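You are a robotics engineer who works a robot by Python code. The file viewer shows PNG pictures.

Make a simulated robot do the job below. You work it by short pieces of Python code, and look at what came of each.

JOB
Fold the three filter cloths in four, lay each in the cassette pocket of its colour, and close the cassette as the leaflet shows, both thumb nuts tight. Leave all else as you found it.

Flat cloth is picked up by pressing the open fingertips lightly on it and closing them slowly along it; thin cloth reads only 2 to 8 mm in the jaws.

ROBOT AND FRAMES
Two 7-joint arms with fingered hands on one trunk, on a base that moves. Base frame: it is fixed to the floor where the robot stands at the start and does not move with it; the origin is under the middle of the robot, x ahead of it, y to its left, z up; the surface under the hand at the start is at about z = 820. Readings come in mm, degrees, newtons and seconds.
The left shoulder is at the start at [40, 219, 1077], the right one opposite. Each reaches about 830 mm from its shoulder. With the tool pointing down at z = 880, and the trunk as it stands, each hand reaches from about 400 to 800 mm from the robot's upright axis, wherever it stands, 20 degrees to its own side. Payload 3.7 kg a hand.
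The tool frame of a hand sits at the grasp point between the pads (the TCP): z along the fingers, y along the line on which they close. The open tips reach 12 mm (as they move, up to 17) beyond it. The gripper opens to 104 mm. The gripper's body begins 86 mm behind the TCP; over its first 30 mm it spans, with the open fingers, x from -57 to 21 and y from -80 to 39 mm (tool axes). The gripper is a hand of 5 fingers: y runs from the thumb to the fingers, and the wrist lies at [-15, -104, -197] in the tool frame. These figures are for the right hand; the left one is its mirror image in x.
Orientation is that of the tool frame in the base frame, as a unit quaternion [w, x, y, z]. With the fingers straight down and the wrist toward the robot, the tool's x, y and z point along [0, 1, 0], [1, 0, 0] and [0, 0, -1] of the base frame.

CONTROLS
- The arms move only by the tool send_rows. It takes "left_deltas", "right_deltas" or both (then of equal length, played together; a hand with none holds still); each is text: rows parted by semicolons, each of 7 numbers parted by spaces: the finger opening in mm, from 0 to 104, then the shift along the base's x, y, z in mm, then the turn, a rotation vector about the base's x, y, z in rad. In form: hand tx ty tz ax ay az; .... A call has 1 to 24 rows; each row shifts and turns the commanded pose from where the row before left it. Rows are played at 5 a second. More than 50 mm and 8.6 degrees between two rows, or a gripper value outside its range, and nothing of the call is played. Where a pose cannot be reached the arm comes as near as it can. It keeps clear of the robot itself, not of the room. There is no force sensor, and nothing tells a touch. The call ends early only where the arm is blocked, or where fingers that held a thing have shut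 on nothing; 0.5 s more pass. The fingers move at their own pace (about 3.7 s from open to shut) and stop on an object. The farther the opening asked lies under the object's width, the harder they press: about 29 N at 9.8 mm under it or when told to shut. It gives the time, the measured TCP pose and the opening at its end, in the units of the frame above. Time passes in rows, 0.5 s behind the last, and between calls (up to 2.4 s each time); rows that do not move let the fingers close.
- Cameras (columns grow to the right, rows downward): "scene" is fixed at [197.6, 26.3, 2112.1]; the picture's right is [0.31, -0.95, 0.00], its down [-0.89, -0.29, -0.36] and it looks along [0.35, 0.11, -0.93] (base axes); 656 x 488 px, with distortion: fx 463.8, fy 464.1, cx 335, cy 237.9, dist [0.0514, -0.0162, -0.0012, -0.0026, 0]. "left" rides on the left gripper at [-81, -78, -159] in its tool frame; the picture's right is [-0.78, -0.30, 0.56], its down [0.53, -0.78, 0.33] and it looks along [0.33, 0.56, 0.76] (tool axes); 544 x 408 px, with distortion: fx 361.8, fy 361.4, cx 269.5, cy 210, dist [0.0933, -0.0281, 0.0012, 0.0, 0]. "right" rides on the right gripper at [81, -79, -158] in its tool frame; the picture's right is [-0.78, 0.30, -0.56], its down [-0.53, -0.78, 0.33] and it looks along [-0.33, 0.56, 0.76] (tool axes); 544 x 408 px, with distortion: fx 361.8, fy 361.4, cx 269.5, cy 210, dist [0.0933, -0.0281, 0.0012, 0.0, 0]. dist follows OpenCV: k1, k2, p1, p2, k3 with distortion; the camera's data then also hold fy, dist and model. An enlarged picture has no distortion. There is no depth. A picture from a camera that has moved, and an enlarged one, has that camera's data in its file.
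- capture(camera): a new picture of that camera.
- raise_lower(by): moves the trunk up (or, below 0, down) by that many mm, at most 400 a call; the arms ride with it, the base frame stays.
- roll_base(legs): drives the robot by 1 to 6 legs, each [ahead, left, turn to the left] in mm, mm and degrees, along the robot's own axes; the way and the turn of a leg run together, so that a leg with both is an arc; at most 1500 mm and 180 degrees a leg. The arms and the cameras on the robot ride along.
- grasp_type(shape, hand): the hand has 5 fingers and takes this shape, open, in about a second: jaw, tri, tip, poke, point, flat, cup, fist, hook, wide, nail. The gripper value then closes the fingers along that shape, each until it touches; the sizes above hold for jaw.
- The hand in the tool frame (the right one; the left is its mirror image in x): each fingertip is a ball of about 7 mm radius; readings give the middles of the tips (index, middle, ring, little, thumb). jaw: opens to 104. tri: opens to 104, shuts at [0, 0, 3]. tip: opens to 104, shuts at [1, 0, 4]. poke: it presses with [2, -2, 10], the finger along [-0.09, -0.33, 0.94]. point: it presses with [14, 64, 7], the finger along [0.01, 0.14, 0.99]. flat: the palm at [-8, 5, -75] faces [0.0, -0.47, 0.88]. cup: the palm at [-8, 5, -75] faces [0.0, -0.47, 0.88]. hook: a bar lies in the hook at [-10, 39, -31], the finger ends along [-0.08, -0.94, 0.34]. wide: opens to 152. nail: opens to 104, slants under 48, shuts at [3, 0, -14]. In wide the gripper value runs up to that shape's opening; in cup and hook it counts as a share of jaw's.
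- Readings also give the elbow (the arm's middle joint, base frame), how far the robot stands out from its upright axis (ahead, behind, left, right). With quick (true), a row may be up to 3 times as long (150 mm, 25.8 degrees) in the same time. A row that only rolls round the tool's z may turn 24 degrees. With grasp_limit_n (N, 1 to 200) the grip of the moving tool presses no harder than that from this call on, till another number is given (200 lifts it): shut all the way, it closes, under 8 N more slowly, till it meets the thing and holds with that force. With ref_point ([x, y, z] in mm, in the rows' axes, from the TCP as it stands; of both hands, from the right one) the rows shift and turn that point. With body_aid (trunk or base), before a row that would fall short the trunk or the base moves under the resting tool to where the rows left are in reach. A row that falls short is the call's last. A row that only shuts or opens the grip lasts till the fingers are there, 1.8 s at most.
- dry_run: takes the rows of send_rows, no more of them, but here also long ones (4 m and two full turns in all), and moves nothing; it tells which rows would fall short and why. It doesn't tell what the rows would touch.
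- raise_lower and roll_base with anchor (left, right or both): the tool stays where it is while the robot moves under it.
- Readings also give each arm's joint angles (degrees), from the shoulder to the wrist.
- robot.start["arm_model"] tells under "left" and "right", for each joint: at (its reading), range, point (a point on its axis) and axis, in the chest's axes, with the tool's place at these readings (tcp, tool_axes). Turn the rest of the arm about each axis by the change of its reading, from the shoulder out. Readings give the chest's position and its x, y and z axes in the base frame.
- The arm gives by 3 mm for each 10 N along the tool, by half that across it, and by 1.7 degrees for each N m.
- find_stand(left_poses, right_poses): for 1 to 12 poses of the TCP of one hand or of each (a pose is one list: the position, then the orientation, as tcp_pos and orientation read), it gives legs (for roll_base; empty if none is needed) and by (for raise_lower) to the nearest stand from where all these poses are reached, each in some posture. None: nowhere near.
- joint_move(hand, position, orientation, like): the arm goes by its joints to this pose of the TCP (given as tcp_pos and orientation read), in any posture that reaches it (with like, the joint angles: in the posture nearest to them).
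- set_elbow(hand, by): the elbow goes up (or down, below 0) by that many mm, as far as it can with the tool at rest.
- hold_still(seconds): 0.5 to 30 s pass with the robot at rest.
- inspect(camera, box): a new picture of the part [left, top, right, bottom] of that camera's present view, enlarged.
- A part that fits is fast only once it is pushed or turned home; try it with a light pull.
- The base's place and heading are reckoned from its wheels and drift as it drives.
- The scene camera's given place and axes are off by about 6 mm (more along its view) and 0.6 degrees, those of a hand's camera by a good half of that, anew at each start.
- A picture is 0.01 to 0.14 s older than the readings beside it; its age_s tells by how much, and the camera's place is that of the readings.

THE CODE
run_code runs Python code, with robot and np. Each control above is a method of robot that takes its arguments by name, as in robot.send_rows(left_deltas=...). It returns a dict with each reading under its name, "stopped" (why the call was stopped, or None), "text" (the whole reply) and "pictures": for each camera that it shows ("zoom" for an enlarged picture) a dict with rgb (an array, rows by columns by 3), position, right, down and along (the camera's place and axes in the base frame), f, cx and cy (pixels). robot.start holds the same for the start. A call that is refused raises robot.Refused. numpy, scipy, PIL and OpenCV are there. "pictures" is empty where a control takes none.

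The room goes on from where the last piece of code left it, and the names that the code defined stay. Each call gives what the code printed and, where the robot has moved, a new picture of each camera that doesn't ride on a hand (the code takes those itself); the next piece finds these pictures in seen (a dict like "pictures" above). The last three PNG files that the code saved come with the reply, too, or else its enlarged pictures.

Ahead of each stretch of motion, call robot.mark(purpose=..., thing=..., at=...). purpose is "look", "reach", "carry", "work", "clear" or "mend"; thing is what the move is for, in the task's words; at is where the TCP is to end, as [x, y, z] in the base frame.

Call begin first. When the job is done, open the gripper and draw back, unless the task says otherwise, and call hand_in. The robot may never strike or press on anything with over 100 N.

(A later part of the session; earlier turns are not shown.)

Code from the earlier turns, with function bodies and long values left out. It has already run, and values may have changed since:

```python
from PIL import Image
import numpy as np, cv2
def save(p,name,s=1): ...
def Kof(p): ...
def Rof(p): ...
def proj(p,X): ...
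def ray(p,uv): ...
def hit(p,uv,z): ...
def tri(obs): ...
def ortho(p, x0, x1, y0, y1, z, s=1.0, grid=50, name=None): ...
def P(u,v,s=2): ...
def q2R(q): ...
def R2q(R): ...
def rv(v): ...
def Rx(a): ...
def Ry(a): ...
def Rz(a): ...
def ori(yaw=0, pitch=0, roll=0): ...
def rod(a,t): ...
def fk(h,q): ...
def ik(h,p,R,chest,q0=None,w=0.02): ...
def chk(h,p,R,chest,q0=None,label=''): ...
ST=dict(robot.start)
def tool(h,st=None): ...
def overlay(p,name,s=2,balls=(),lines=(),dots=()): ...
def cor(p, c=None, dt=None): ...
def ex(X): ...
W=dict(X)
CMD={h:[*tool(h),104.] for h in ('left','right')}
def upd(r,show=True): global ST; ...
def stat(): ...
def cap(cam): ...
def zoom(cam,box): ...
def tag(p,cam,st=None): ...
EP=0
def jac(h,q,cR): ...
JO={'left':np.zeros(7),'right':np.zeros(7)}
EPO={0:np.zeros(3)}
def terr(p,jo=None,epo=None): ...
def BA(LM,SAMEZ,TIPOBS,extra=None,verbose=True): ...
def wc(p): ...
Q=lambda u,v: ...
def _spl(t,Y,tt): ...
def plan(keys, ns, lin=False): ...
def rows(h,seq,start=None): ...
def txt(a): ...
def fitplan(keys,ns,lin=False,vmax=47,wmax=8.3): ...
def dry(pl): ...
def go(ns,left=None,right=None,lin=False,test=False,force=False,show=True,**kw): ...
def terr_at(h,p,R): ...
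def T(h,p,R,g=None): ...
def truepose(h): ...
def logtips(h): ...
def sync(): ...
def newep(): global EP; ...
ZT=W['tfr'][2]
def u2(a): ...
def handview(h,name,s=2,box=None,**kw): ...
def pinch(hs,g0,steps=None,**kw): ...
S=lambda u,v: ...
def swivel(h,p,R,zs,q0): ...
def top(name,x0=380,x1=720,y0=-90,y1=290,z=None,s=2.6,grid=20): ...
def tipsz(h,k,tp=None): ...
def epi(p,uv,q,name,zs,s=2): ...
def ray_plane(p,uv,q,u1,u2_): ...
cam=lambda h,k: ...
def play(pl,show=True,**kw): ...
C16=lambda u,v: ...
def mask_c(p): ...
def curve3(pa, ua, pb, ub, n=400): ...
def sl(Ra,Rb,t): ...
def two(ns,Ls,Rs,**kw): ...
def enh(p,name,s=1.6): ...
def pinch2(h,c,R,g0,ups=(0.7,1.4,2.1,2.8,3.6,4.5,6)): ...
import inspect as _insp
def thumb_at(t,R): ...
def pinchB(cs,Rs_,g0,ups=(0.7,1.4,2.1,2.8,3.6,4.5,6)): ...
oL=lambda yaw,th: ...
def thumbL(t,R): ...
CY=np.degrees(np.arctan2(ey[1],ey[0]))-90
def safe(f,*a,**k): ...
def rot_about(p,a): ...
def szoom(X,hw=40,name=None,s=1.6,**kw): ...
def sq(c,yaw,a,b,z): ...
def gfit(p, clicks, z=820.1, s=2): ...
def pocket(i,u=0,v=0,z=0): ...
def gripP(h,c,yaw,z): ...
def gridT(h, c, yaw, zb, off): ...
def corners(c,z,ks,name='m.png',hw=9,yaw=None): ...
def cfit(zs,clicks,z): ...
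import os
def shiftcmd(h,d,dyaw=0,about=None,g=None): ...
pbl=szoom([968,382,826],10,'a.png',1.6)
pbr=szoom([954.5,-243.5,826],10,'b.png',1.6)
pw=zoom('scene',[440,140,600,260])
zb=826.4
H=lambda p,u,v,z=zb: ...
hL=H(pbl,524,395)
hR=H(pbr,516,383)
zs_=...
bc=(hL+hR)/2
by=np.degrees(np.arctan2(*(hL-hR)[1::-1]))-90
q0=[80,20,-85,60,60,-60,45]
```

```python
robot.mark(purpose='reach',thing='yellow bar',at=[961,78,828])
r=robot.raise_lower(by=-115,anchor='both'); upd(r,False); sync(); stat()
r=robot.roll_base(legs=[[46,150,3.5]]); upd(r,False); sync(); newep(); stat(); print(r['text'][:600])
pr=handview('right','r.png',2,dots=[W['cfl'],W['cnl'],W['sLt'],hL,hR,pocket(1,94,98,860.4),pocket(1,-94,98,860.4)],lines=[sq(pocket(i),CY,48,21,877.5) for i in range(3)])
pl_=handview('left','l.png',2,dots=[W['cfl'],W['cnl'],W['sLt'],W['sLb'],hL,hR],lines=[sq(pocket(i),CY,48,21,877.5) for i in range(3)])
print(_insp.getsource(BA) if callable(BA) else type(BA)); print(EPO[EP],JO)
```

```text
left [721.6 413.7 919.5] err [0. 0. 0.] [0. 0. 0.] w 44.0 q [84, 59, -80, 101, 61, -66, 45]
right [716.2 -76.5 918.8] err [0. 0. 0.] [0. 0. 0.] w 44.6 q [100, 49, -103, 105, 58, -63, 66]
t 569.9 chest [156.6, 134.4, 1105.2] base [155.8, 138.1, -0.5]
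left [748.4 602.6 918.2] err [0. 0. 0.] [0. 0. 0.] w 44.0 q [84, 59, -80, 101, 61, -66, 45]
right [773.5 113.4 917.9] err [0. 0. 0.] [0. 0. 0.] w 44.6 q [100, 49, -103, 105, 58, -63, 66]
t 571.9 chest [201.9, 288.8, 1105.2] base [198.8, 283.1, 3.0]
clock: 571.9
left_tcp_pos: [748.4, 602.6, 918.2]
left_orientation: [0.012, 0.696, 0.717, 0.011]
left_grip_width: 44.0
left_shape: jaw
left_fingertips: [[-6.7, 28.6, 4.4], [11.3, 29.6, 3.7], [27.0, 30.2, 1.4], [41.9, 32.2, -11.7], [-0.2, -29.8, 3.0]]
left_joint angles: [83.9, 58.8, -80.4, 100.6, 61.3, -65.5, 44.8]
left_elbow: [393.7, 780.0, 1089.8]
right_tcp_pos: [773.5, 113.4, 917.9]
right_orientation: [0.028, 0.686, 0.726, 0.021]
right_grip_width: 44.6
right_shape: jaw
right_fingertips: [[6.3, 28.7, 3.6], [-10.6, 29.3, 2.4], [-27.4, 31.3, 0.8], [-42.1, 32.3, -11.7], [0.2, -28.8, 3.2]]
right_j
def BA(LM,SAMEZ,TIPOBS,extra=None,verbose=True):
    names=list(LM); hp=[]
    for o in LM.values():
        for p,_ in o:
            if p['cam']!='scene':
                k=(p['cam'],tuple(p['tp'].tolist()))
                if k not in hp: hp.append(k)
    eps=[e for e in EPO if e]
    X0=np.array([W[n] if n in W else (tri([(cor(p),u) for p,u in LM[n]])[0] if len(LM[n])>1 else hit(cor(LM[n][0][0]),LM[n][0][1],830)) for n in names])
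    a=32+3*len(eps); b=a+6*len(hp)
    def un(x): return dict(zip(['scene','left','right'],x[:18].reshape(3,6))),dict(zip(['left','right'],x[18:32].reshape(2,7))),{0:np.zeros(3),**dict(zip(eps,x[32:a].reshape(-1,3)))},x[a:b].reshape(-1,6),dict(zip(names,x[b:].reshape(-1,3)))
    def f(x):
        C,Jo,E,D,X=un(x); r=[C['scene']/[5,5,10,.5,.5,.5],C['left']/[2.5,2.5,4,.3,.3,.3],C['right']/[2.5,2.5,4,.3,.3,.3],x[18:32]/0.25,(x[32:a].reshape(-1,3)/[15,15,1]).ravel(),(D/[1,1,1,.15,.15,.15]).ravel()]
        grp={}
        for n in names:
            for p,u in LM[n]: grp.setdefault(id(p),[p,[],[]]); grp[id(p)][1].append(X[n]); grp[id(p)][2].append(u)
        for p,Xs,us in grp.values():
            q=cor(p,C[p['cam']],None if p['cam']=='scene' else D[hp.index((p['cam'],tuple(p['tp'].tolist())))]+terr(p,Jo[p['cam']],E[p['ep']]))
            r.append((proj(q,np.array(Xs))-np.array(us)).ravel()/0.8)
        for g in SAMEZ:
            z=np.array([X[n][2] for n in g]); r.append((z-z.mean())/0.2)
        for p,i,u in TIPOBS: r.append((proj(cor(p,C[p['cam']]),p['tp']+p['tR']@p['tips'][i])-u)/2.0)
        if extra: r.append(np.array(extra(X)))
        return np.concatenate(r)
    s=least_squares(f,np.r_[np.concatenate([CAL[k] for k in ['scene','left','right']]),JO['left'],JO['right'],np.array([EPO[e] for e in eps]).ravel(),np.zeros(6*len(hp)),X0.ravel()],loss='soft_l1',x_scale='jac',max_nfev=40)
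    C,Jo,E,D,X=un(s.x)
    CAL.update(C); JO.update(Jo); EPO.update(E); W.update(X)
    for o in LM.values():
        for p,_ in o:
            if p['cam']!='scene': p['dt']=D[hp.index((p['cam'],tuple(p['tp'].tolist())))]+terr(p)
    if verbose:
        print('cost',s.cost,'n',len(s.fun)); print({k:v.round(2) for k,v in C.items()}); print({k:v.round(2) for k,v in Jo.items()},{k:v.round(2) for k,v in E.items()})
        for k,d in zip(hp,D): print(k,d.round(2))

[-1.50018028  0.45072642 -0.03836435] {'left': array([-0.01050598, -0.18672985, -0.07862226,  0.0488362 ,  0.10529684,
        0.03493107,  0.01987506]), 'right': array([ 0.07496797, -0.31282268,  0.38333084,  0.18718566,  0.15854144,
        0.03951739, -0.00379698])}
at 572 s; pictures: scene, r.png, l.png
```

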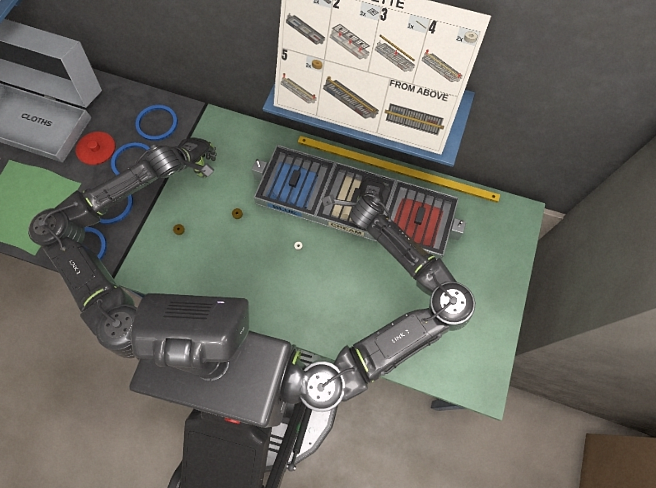

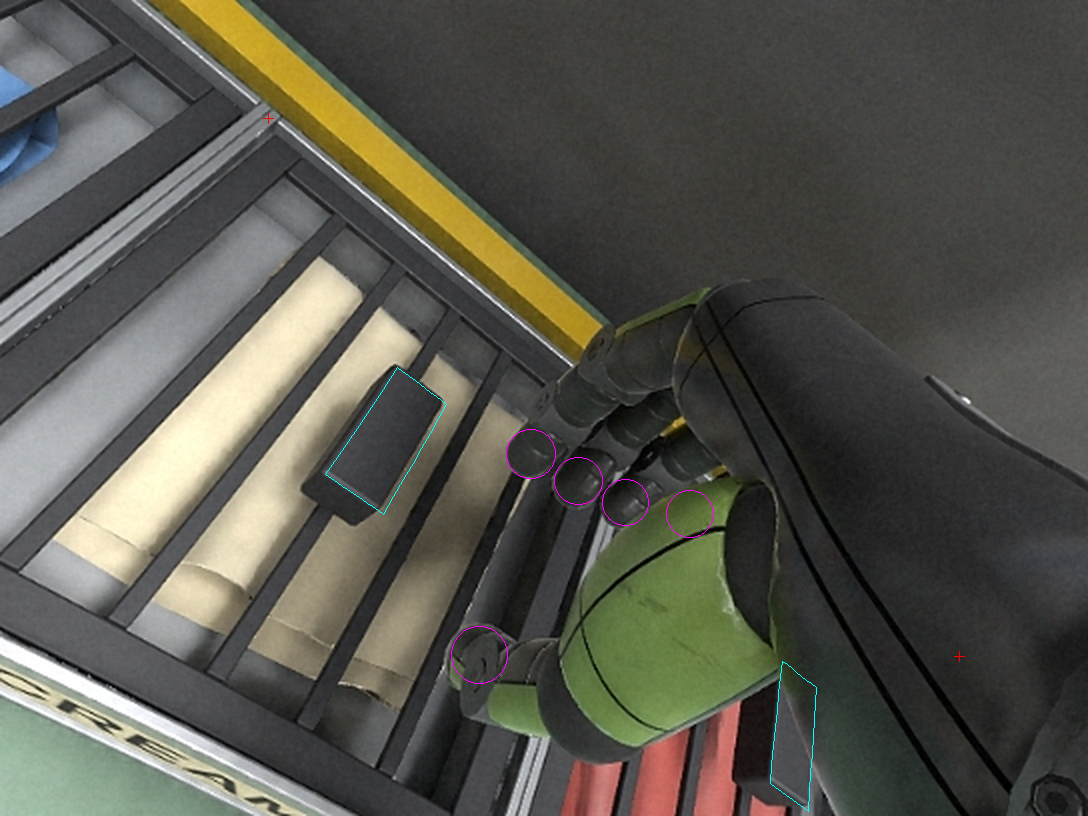

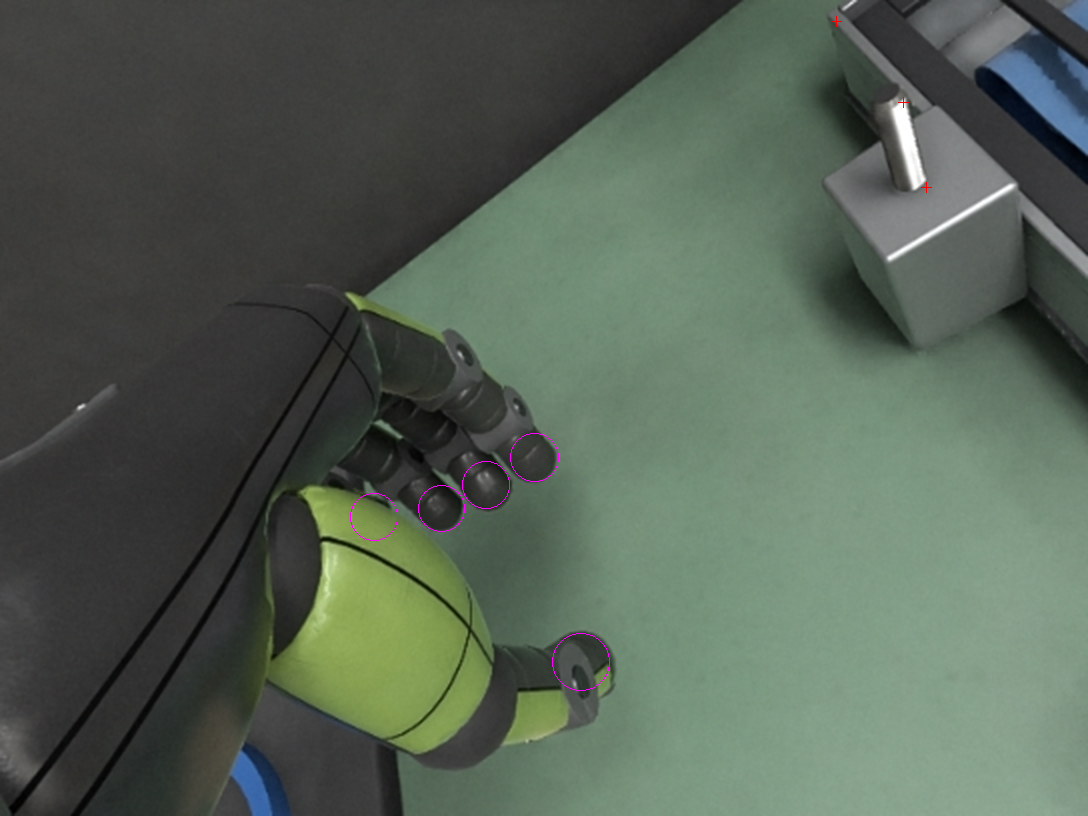

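```python
r=robot.grasp_type(shape='tri',hand='right'); upd(r,False); logtips('right'); CMD['right'][2]=ST['right_grip_width']
Rbar=ori(by,2,0); pB=np.array([bc[0],bc[1]+1.5,827.8])
pl=go([5,4,4],right=[T('right',(860,88,900),ori(0,4,0),70),T('right',pB+[-14,2,58],Rbar,48),T('right',pB+[0,0,38],Rbar,40)],test=True)
```

```text
right tri 97.3 [[8.2, 57.2, 4.3], [-8.4, 58.7, 3.8], [-24.5, -7.3, -52.6], [-36.3, -8.1, -57.5], [0.0, -58.9, 1.8]]
test 13 rows: every row is in reach
at 573 s; pictures: scene
```

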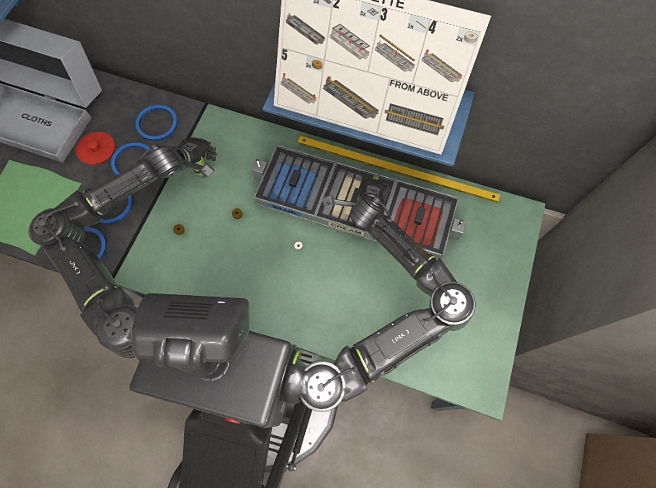

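```python
pB=np.array([bc[0],bc[1],827.8])
robot.mark(purpose='reach',thing='yellow bar',at=pB.round().tolist())
go([5,4,4],right=[T('right',(858,88,897),ori(0,5,0),70),T('right',pB+[-14,2,55],Rbar,48),T('right',pB+[0,0,32],Rbar,40)])
logtips('right'); print(ST['right_elbow'])
barL=lambda c,yaw,z: sq(c,yaw,23.7,661.5,z)
pr=handview('right','r.png',2,lines=[barL(bc,by,826.4),barL(bc,by,815.4),[W['cfl'],W['cfr']]],dots=[pocket(1,94,98,860.4)])
ps=szoom([940,69,850],40,'s.png',2)
```

```text
left [748.5 602.6 918.2] err [0.1 0.  0. ] [0. 0. 0.] w 44.0 q [84, 59, -80, 101, 62, -66, 45]
right [961.8  63.3 856.7] err [ 0.1  1.  -0.7] [-0.   0.  -0.2] w 40.3 q [86, 20, -96, 31, 80, -47, 22]
t 576.5 chest [202.7, 288.9, 1103.2] base [198.9, 283.1, 3.0]
right tri 40.3 [[8.1, 27.6, 4.5], [-8.9, 26.5, 3.6], [-24.7, -7.3, -54.8], [-35.6, -8.2, -62.1], [0.6, -28.5, 3.8]]
[561.0, 0.9, 1083.0]
at 577 s; pictures: scene, r.png, s.png
```

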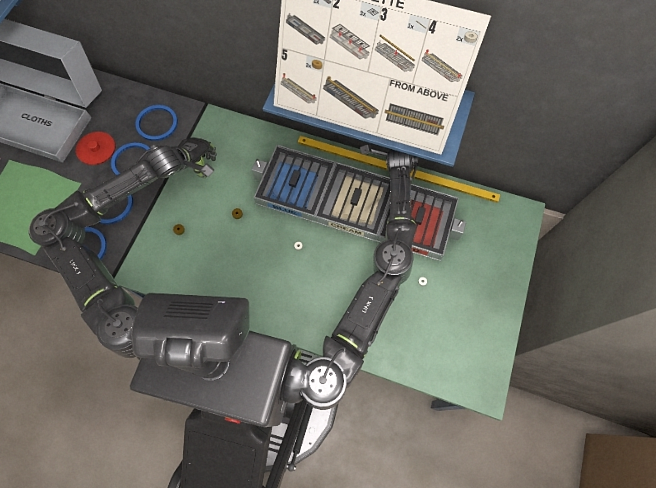

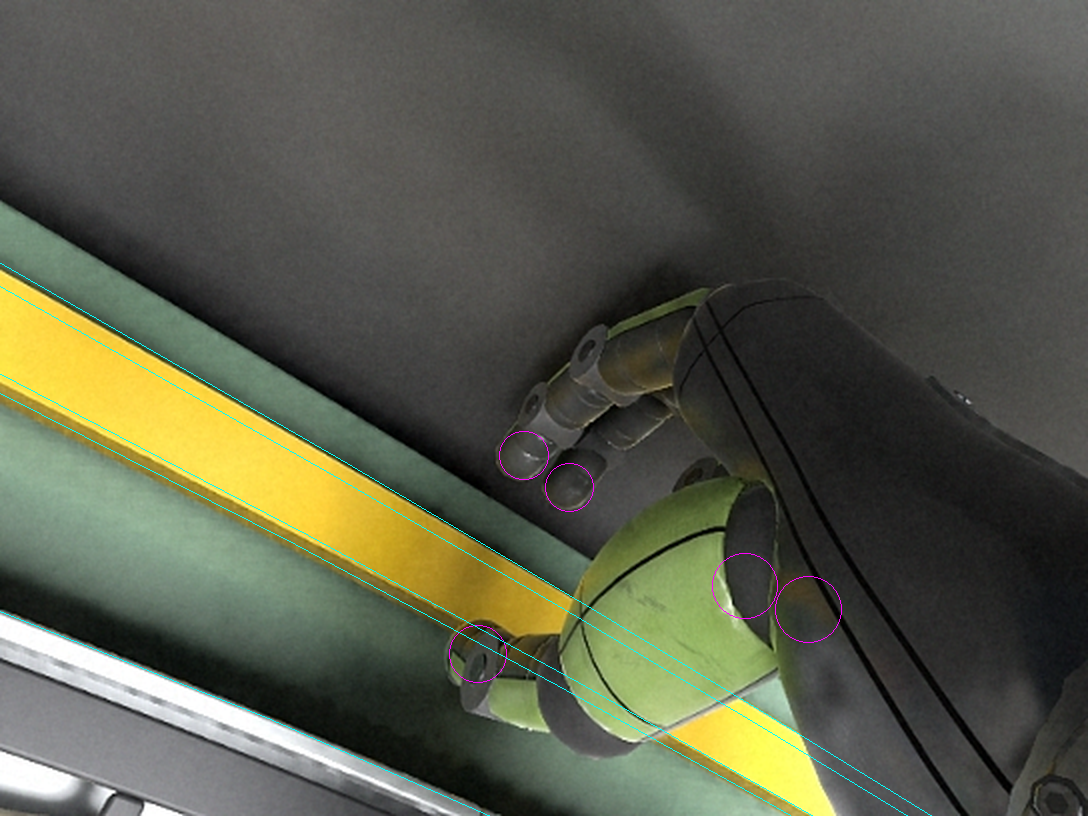

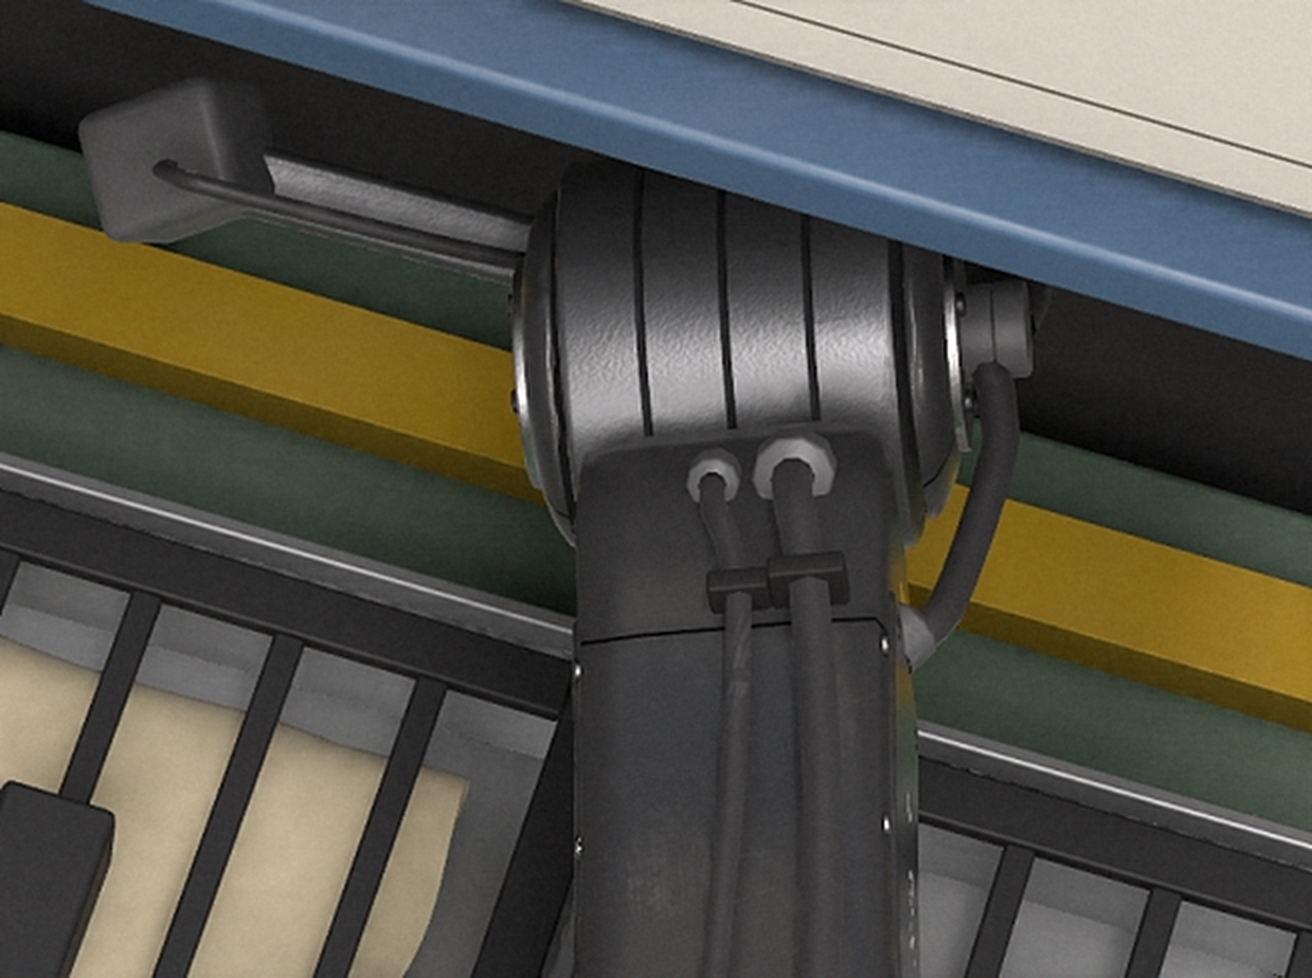

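```python
pB=np.array([bc[0]-0.8,bc[1],826.0])
go([3,2],right=[T('right',pB+[0,0,6],Rbar,36),T('right',pB,Rbar,34)]); logtips('right')
pr=handview('right','r.png',2,lines=[barL(bc,by,826.4),barL(bc,by,815.4)],box=[170,190,370,380])
```

```text
left [748.1 602.9 918.3] err [-0.3  0.3  0.1] [0. 0. 0.] w 44.0 q [84, 59, -80, 101, 62, -66, 45]
right [960.7  62.6 828. ] err [-0.   0.2  4.4] [ 0.2  0.  -0.2] w 33.5 q [83, 18, -94, 27, 80, -44, 20]
t 578.0 chest [201.5, 289.3, 1103.4] base [198.9, 283.1, 3.0]
right tri 33.5 [[8.2, 23.4, 3.9], [-9.1, 24.5, 3.7], [-24.7, -7.3, -54.8], [-36.1, -8.1, -61.1], [-0.5, -24.3, 2.5]]
at 578 s; pictures: scene, r.png
```

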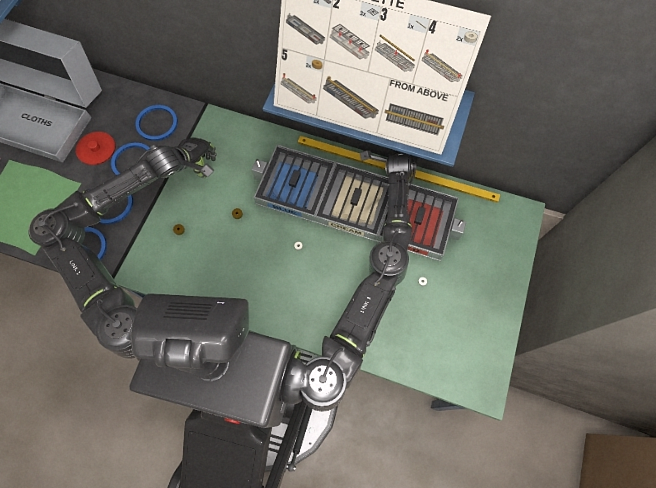

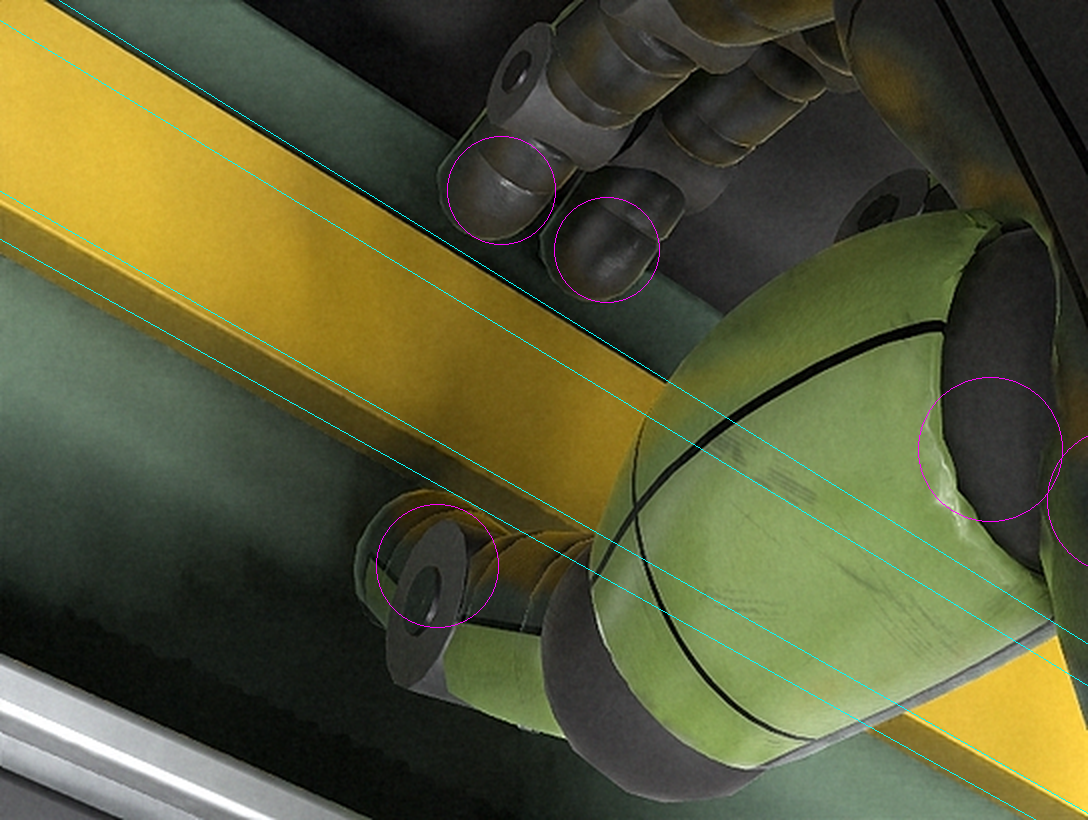

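```python
pB[2]=829.3
play({'right':[T('right',pB,Rbar,float(g)) for g in (34,30,26,22,18,14,10,8,8)]},grasp_limit_n=22); logtips('right')
robot.mark(purpose='carry',thing='yellow bar',at=[804,156,893])
safe(go,[4],None,[T('right',pB+[0,0,10],Rbar,8)]); logtips('right')
pr=handview('right','r.png',2,lines=[barL(bc,by,835.4),barL(bc,by,824.4)],box=[170,190,370,380])
pbl=szoom([968,382,835],10,'a.png',1,dots=[hL+[0,0,9]]); pbr=szoom([954.5,-243.5,835],10,'b.png',1,dots=[hR+[0,0,9]])
M=Image.new('RGB',(1312,489)); M.paste(Image.open('a.png'),(0,0)); M.paste(Image.open('b.png'),(656,0)); M.save('m.png'); os.remove('a.png'); os.remove('b.png')
```

```text
left [748.2 602.8 918.3] err [-0.2  0.2  0.1] [0. 0. 0.] w 44.0 q [84, 59, -80, 101, 62, -66, 45]
right [960.1  63.6 827.2] err [-0.6  1.3  0.3] [-0.  0. -0.] w 20.8 q [83, 18, -94, 28, 79, -44, 21]
t 580.5 chest [201.9, 289.1, 1103.3] base [198.9, 283.1, 3.0]
right tri 20.8 [[8.3, 16.4, 4.7], [-9.2, 16.4, 2.1], [-24.2, -4.9, -64.9], [-36.6, -6.2, -70.0], [0.2, -17.7, 1.4]]
left [748.8 602.4 918.3] err [ 0.4 -0.2  0.1] [0. 0. 0.] w 44.0 q [84, 59, -80, 101, 62, -66, 45]
right [961.2  62.7 835.8] err [ 0.4  0.3 -1. ] [-0.   0.  -0.2] w 20.5 q [84, 19, -94, 30, 78, -45, 22]
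t 581.9 chest [203.6, 288.8, 1103.2] base [198.9, 283.1, 3.0]
right tri 20.5 [[8.3, 16.4, 4.7], [-9.2, 16.4, 2.1], [-24.2, -4.9, -64.9], [-36.6, -6.2, -70.0], [0.2, -17.7, 1.4]]
at 582 s; pictures: scene, r.png, m.png
```

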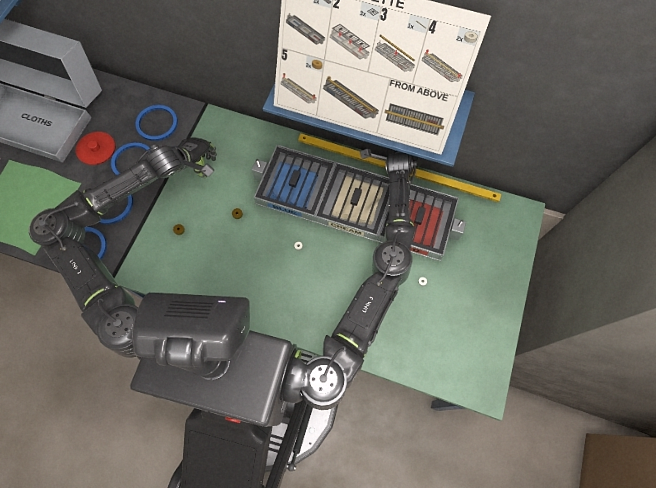

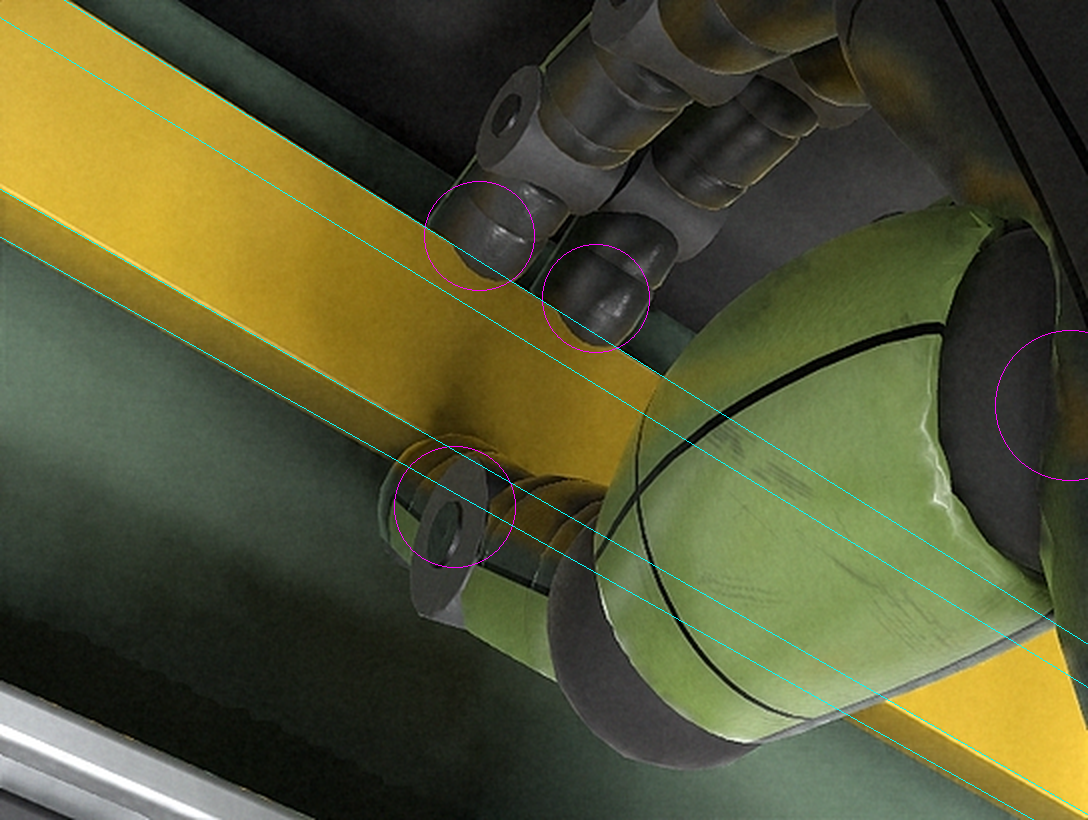

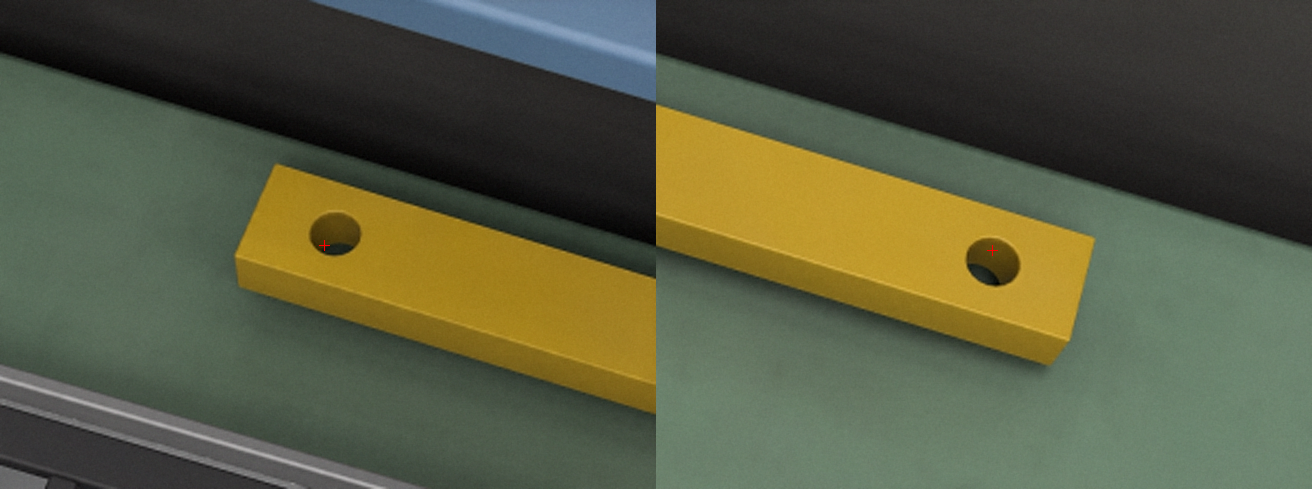

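```python
Rbar2=ori(CY+0.5,2,0)
go([5,6,5,3],right=[T('right',(955,74,882),Rbar,8),T('right',(875,118,893),ori(CY,2,0),8),T('right',(835,150,927),Rbar2,8),T('right',(822,156.5,935),Rbar2,8)]); logtips('right')
def ends(zz,name='m.png',hw=10):
    a=szoom([815,467.8,zz],hw,'a.png',1,dots=[W['sLt']]); b=szoom([808,-155.8,zz],hw,'b.png',1,dots=[W['sRt']])
    M=Image.new('RGB',(1312,489)); M.paste(Image.open('a.png'),(0,0)); M.paste(Image.open('b.png'),(656,0)); M.save(name); os.remove('a.png'); os.remove('b.png'); return a,b
ea,eb=ends(922)
plz=zoom('left',[370,0,544,130]); save(plz,'l.png',2)
```

```text
left [748.7 602.3 918.1] err [ 0.3 -0.3 -0.1] [0. 0. 0.] w 44.0 q [84, 59, -80, 101, 61, -66, 45]
right [823.4 151.5 930.7] err [-0.9  0.4 -1.1] [ 0.4  0.4 -0.1] w 19.5 q [101, 36, -102, 89, 64, -65, 64]
t 586.3 chest [203.0, 288.8, 1104.8] base [198.9, 283.1, 3.0]
right tri 19.5 [[8.8, 15.4, 3.4], [-8.0, 17.3, 2.9], [-25.0, -4.0, -65.1], [-36.6, -6.2, -70.0], [0.2, -17.7, 1.4]]
at 586 s; pictures: scene, m.png, l.png
```

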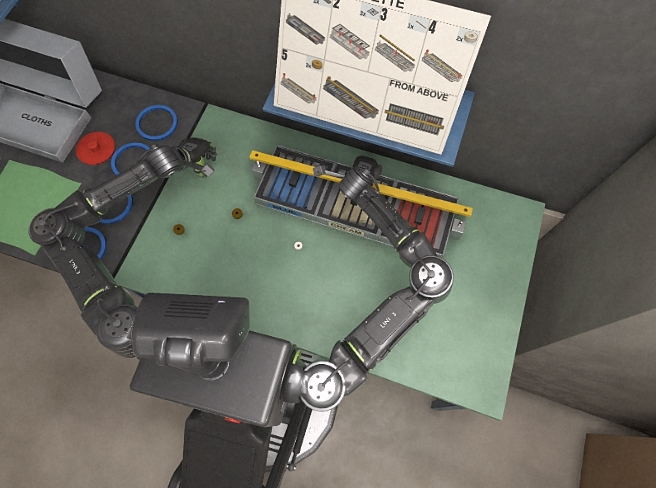

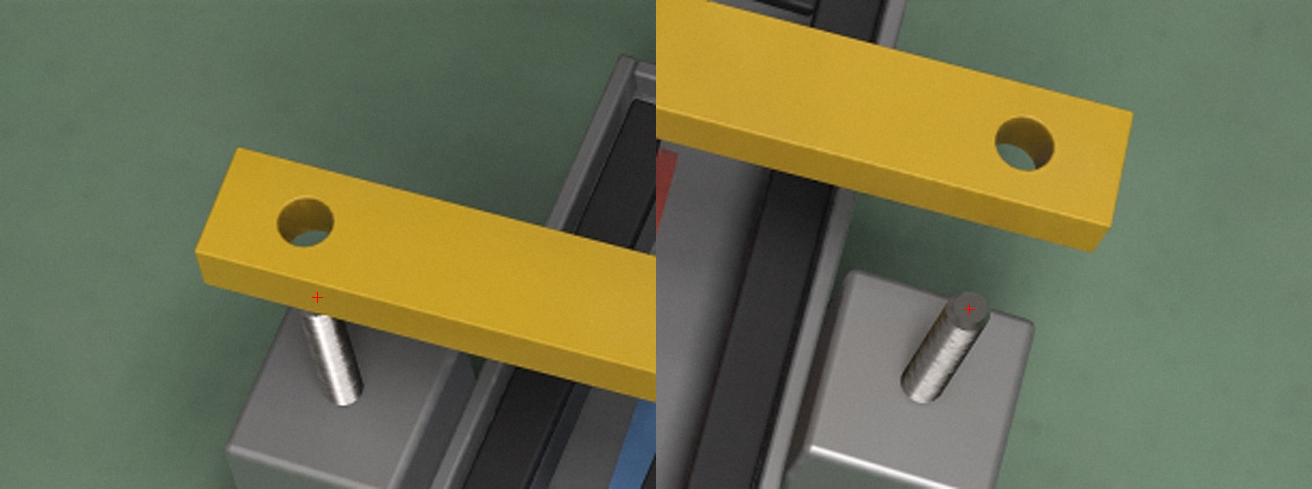

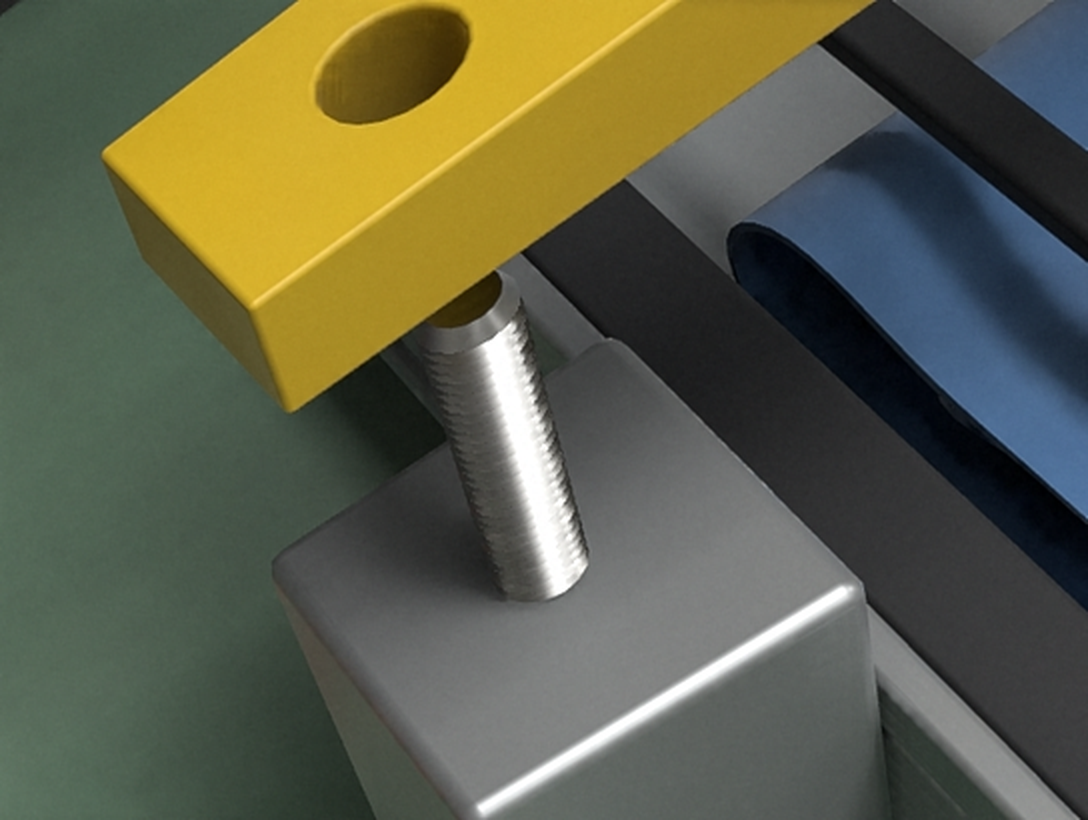

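```python
from scipy.optimize import least_squares
# refine the left camera's place with the post and stud, seen in both pictures
pts_s={'post_fl':None}
Lw=wc(plz)
obs=[((229,449),P(476,818)),((461,352),P(612,337))]
def fixcam(p,X,uv):
    p=dict(p); p0=np.array(p['position'],float)
    f=lambda d:np.r_[(proj({**p,'position':p0+d},np.array(X))-np.array(uv)).ravel()/1.0,d/[6,6,3]]
    s=least_squares(f,np.zeros(3)); print('cam shift',s.x.round(2),'res',s.fun[:-3].round(1)); p['position']=p0+s.x; return p
pnl=hit(wc(ea),(227,449),878.5); print('post near-left',pnl,'stud base',hit(wc(ea),(343,386),878.5))
Lf=fixcam(Lw,[W['sLt'],W['sLb'],pnl],[P(467,298),P(540,565),P(477,816)])
hLn,res=tri([(wc(ea),(305,222)),(Lf,P(392,63))]); print('left hole',hLn,res)
print('corner',tri([(wc(ea),(196,250)),(Lf,P(254,306))]),tri([(wc(ea),(206,283)),(Lf,P(289,412))]))
for z in (926,929,932,935,938): 
    q=hit(wc(eb),(1024-656,144),z); print(z,q.round(1),np.linalg.norm(q-hLn).round(1))
print(truepose('right')[0])
```

```text
post near-left [788.00858607 485.02237725 878.5       ] stud base [808.03640416 468.55669859 878.5       ]
cam shift [-2.95 -2.24 -2.91] res [-2.7  0.9  2.9 -0.6  0.2 -0.3]
left hole [809.6 467.1 936.4] [0.5 0.5]
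corner (array([797.4, 484.2, 936.8]), array([0.6, 0.6])) (array([797.6, 484.6, 925.1]), array([0.2, 0.2]))
926 [ 828.5 -156.5  926. ] 624.0
929 [ 826.9 -156.1  929. ] 623.5
932 [ 825.3 -155.6  932. ] 622.9
935 [ 823.7 -155.2  935. ] 622.4
938 [ 822.1 -154.7  938. ] 622.0
[820.91481916 157.2673508  933.53938091]
at 586 s; pictures: none, as the robot has not moved
```

```python
def movecmd(h,d,rot=(0,0,0),g=None):
    p,R,gg=CMD[h]; return (p+np.array(d,float),rv(np.radians(np.array(rot,float)))@R,gg if g is None else g)
go([3,4],right=[movecmd('right',[-2,0,1],(-1.3,0,-0.6)),movecmd('right',[-15.9,1.0,-0.5],(-1.45,0,-2.56))],lin=True); logtips('right')
ea,eb=ends(918)
plz=zoom('left',[370,0,544,130]); save(plz,'l.png',2)
pr=handview('right','r.png',2,box=[170,190,370,380])
```

```text
left [748.5 602.5 918.2] err [ 0.1 -0.1  0. ] [0. 0. 0.] w 44.0 q [84, 59, -80, 101, 61, -66, 45]
right [807.5 152.3 930.6] err [-0.9  0.2 -0.7] [0.2 0.2 0.2] w 19.2 q [103, 36, -104, 93, 63, -68, 70]
t 588.2 chest [202.7, 288.8, 1104.2] base [198.9, 283.1, 3.0]
right tri 19.2 [[8.8, 15.4, 3.4], [-7.7, 15.4, 3.4], [-25.0, -4.0, -65.1], [-36.6, -6.2, -70.0], [1.2, -17.2, 2.3]]
at 588 s; pictures: scene, m.png, l.png, r.png
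```

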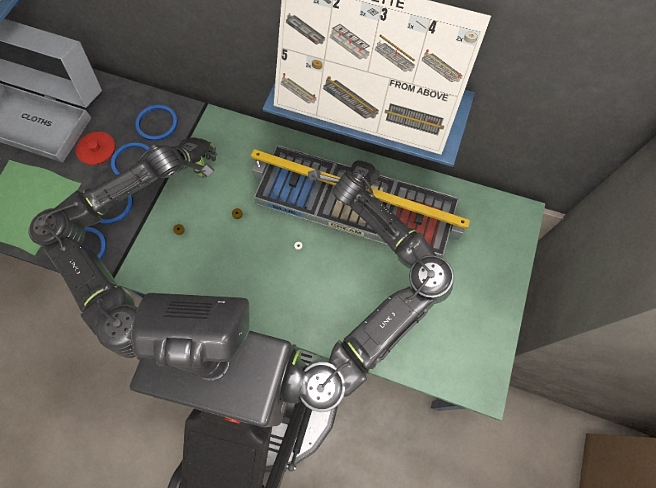

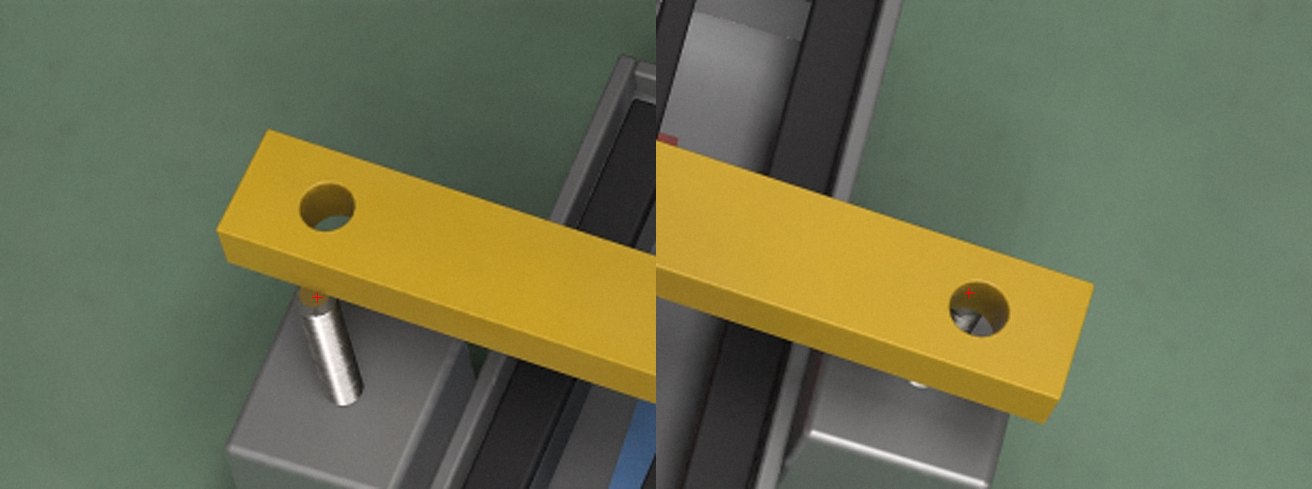

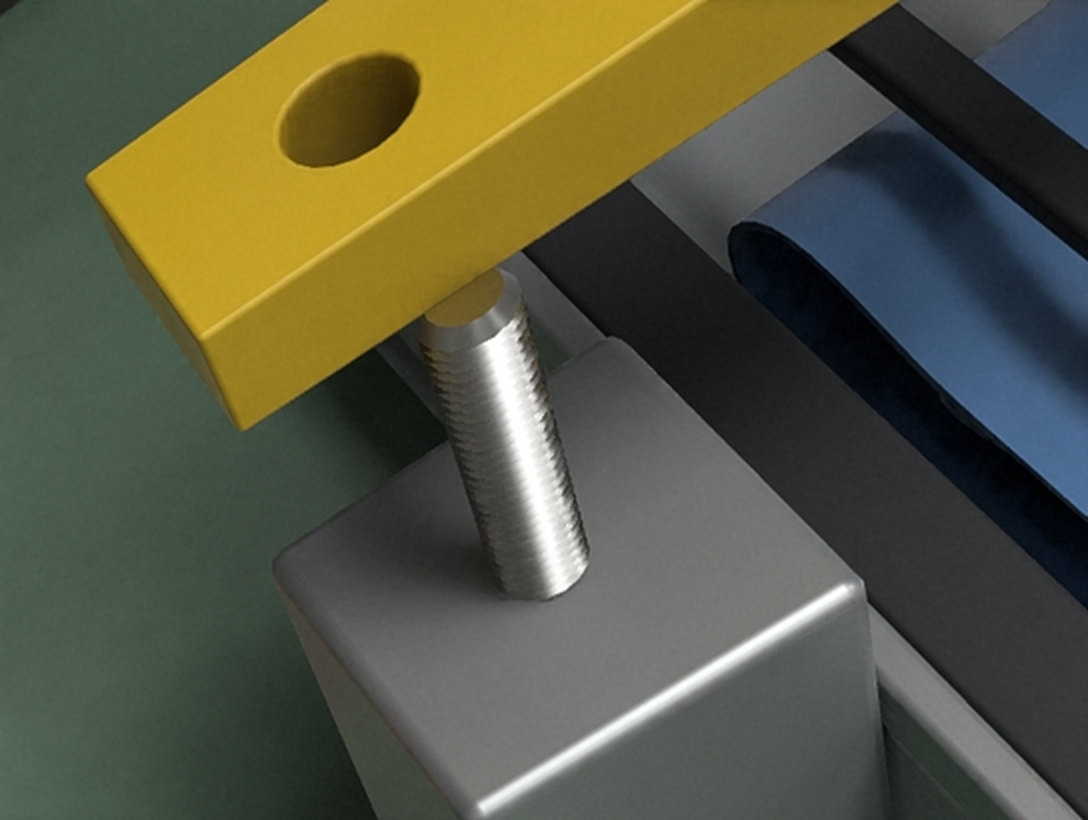

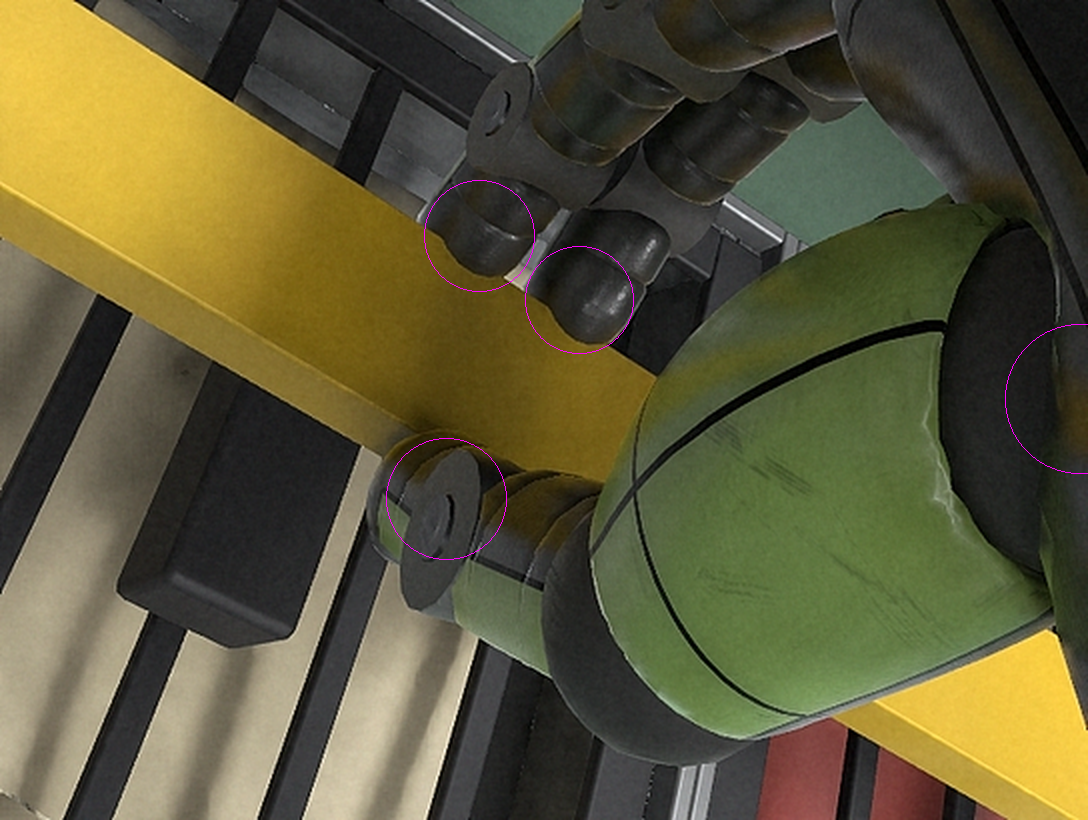

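```python
Lf=fixcam(wc(plz),[W['sLt'],W['sLb'],pnl],[P(467,296),P(541,564),P(478,814)])
hLn,res=tri([(wc(ea),(327,207)),(Lf,P(349,109))]); print('left hole',hLn,res)
print('corner',tri([(wc(ea),(218,230)),(Lf,P(204,339))]),tri([(wc(ea),(229,262)),(Lf,P(241,431))]))
print('stud by same pair',tri([(wc(ea),(317,297)),(Lf,P(467,296))]))
for z in (922,926,930,934): 
    q=hit(wc(eb),(979-656,309),z); print(z,q.round(1),np.linalg.norm(q-hLn).round(1))
print(truepose('right')[0], W['sLt'],W['sRt'])
```

```text
cam shift [-2.89 -2.32 -3.11] res [-2.4  1.   2.7 -0.9  0.  -0.2]
left hole [819.2 468.1 926.4] [0.5 0.5]
corner (array([808.4, 486.1, 926. ]), array([0.5, 0.5])) (array([808.7, 486.2, 914.5]), array([0.2, 0.2]))
stud by same pair (array([807. , 467.6, 913.9]), array([0.2, 0.2]))
922 [ 793.1 -156.9  922. ] 625.5
926 [ 791.  -156.3  926. ] 625.0
930 [ 789.  -155.7  930. ] 624.5
934 [ 787.  -155.1  934. ] 624.0
[804.94723291 157.91785107 933.28929774] [807.25777995 467.77026421 913.47774634] [ 799.74120125 -155.81482613  913.50851516]
at 588 s; pictures: none, as the robot has not moved
```

```python
go([2,10],right=[movecmd('right',[0,0,1.2],(0,0,0.1)),movecmd('right',[-0.8,-0.2,1.2],(0,0,1.9))],lin=True,grasp_limit_n=15); logtips('right')
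ea,eb=ends(918)
plz=zoom('left',[370,0,544,130]); save(plz,'l.png',2)
```

```text
left [748.6 602.3 918.2] err [ 0.2 -0.3  0. ] [0. 0. 0.] w 44.0 q [84, 59, -80, 101, 61, -66, 45]
right [806.3 152.4 931.4] err [-1.3  0.5 -1.1] [ 0.1  0.1 -0.1] w 20.8 q [103, 37, -104, 94, 63, -67, 68]
t 590.6 chest [202.8, 288.7, 1104.2] base [198.9, 283.1, 3.0]
right tri 20.8 [[8.8, 15.4, 3.4], [-9.1, 16.1, 2.8], [-25.0, -4.0, -65.1], [-36.6, -6.2, -70.0], [0.9, -17.6, 2.5]]
at 591 s; pictures: scene, m.png, l.png
```

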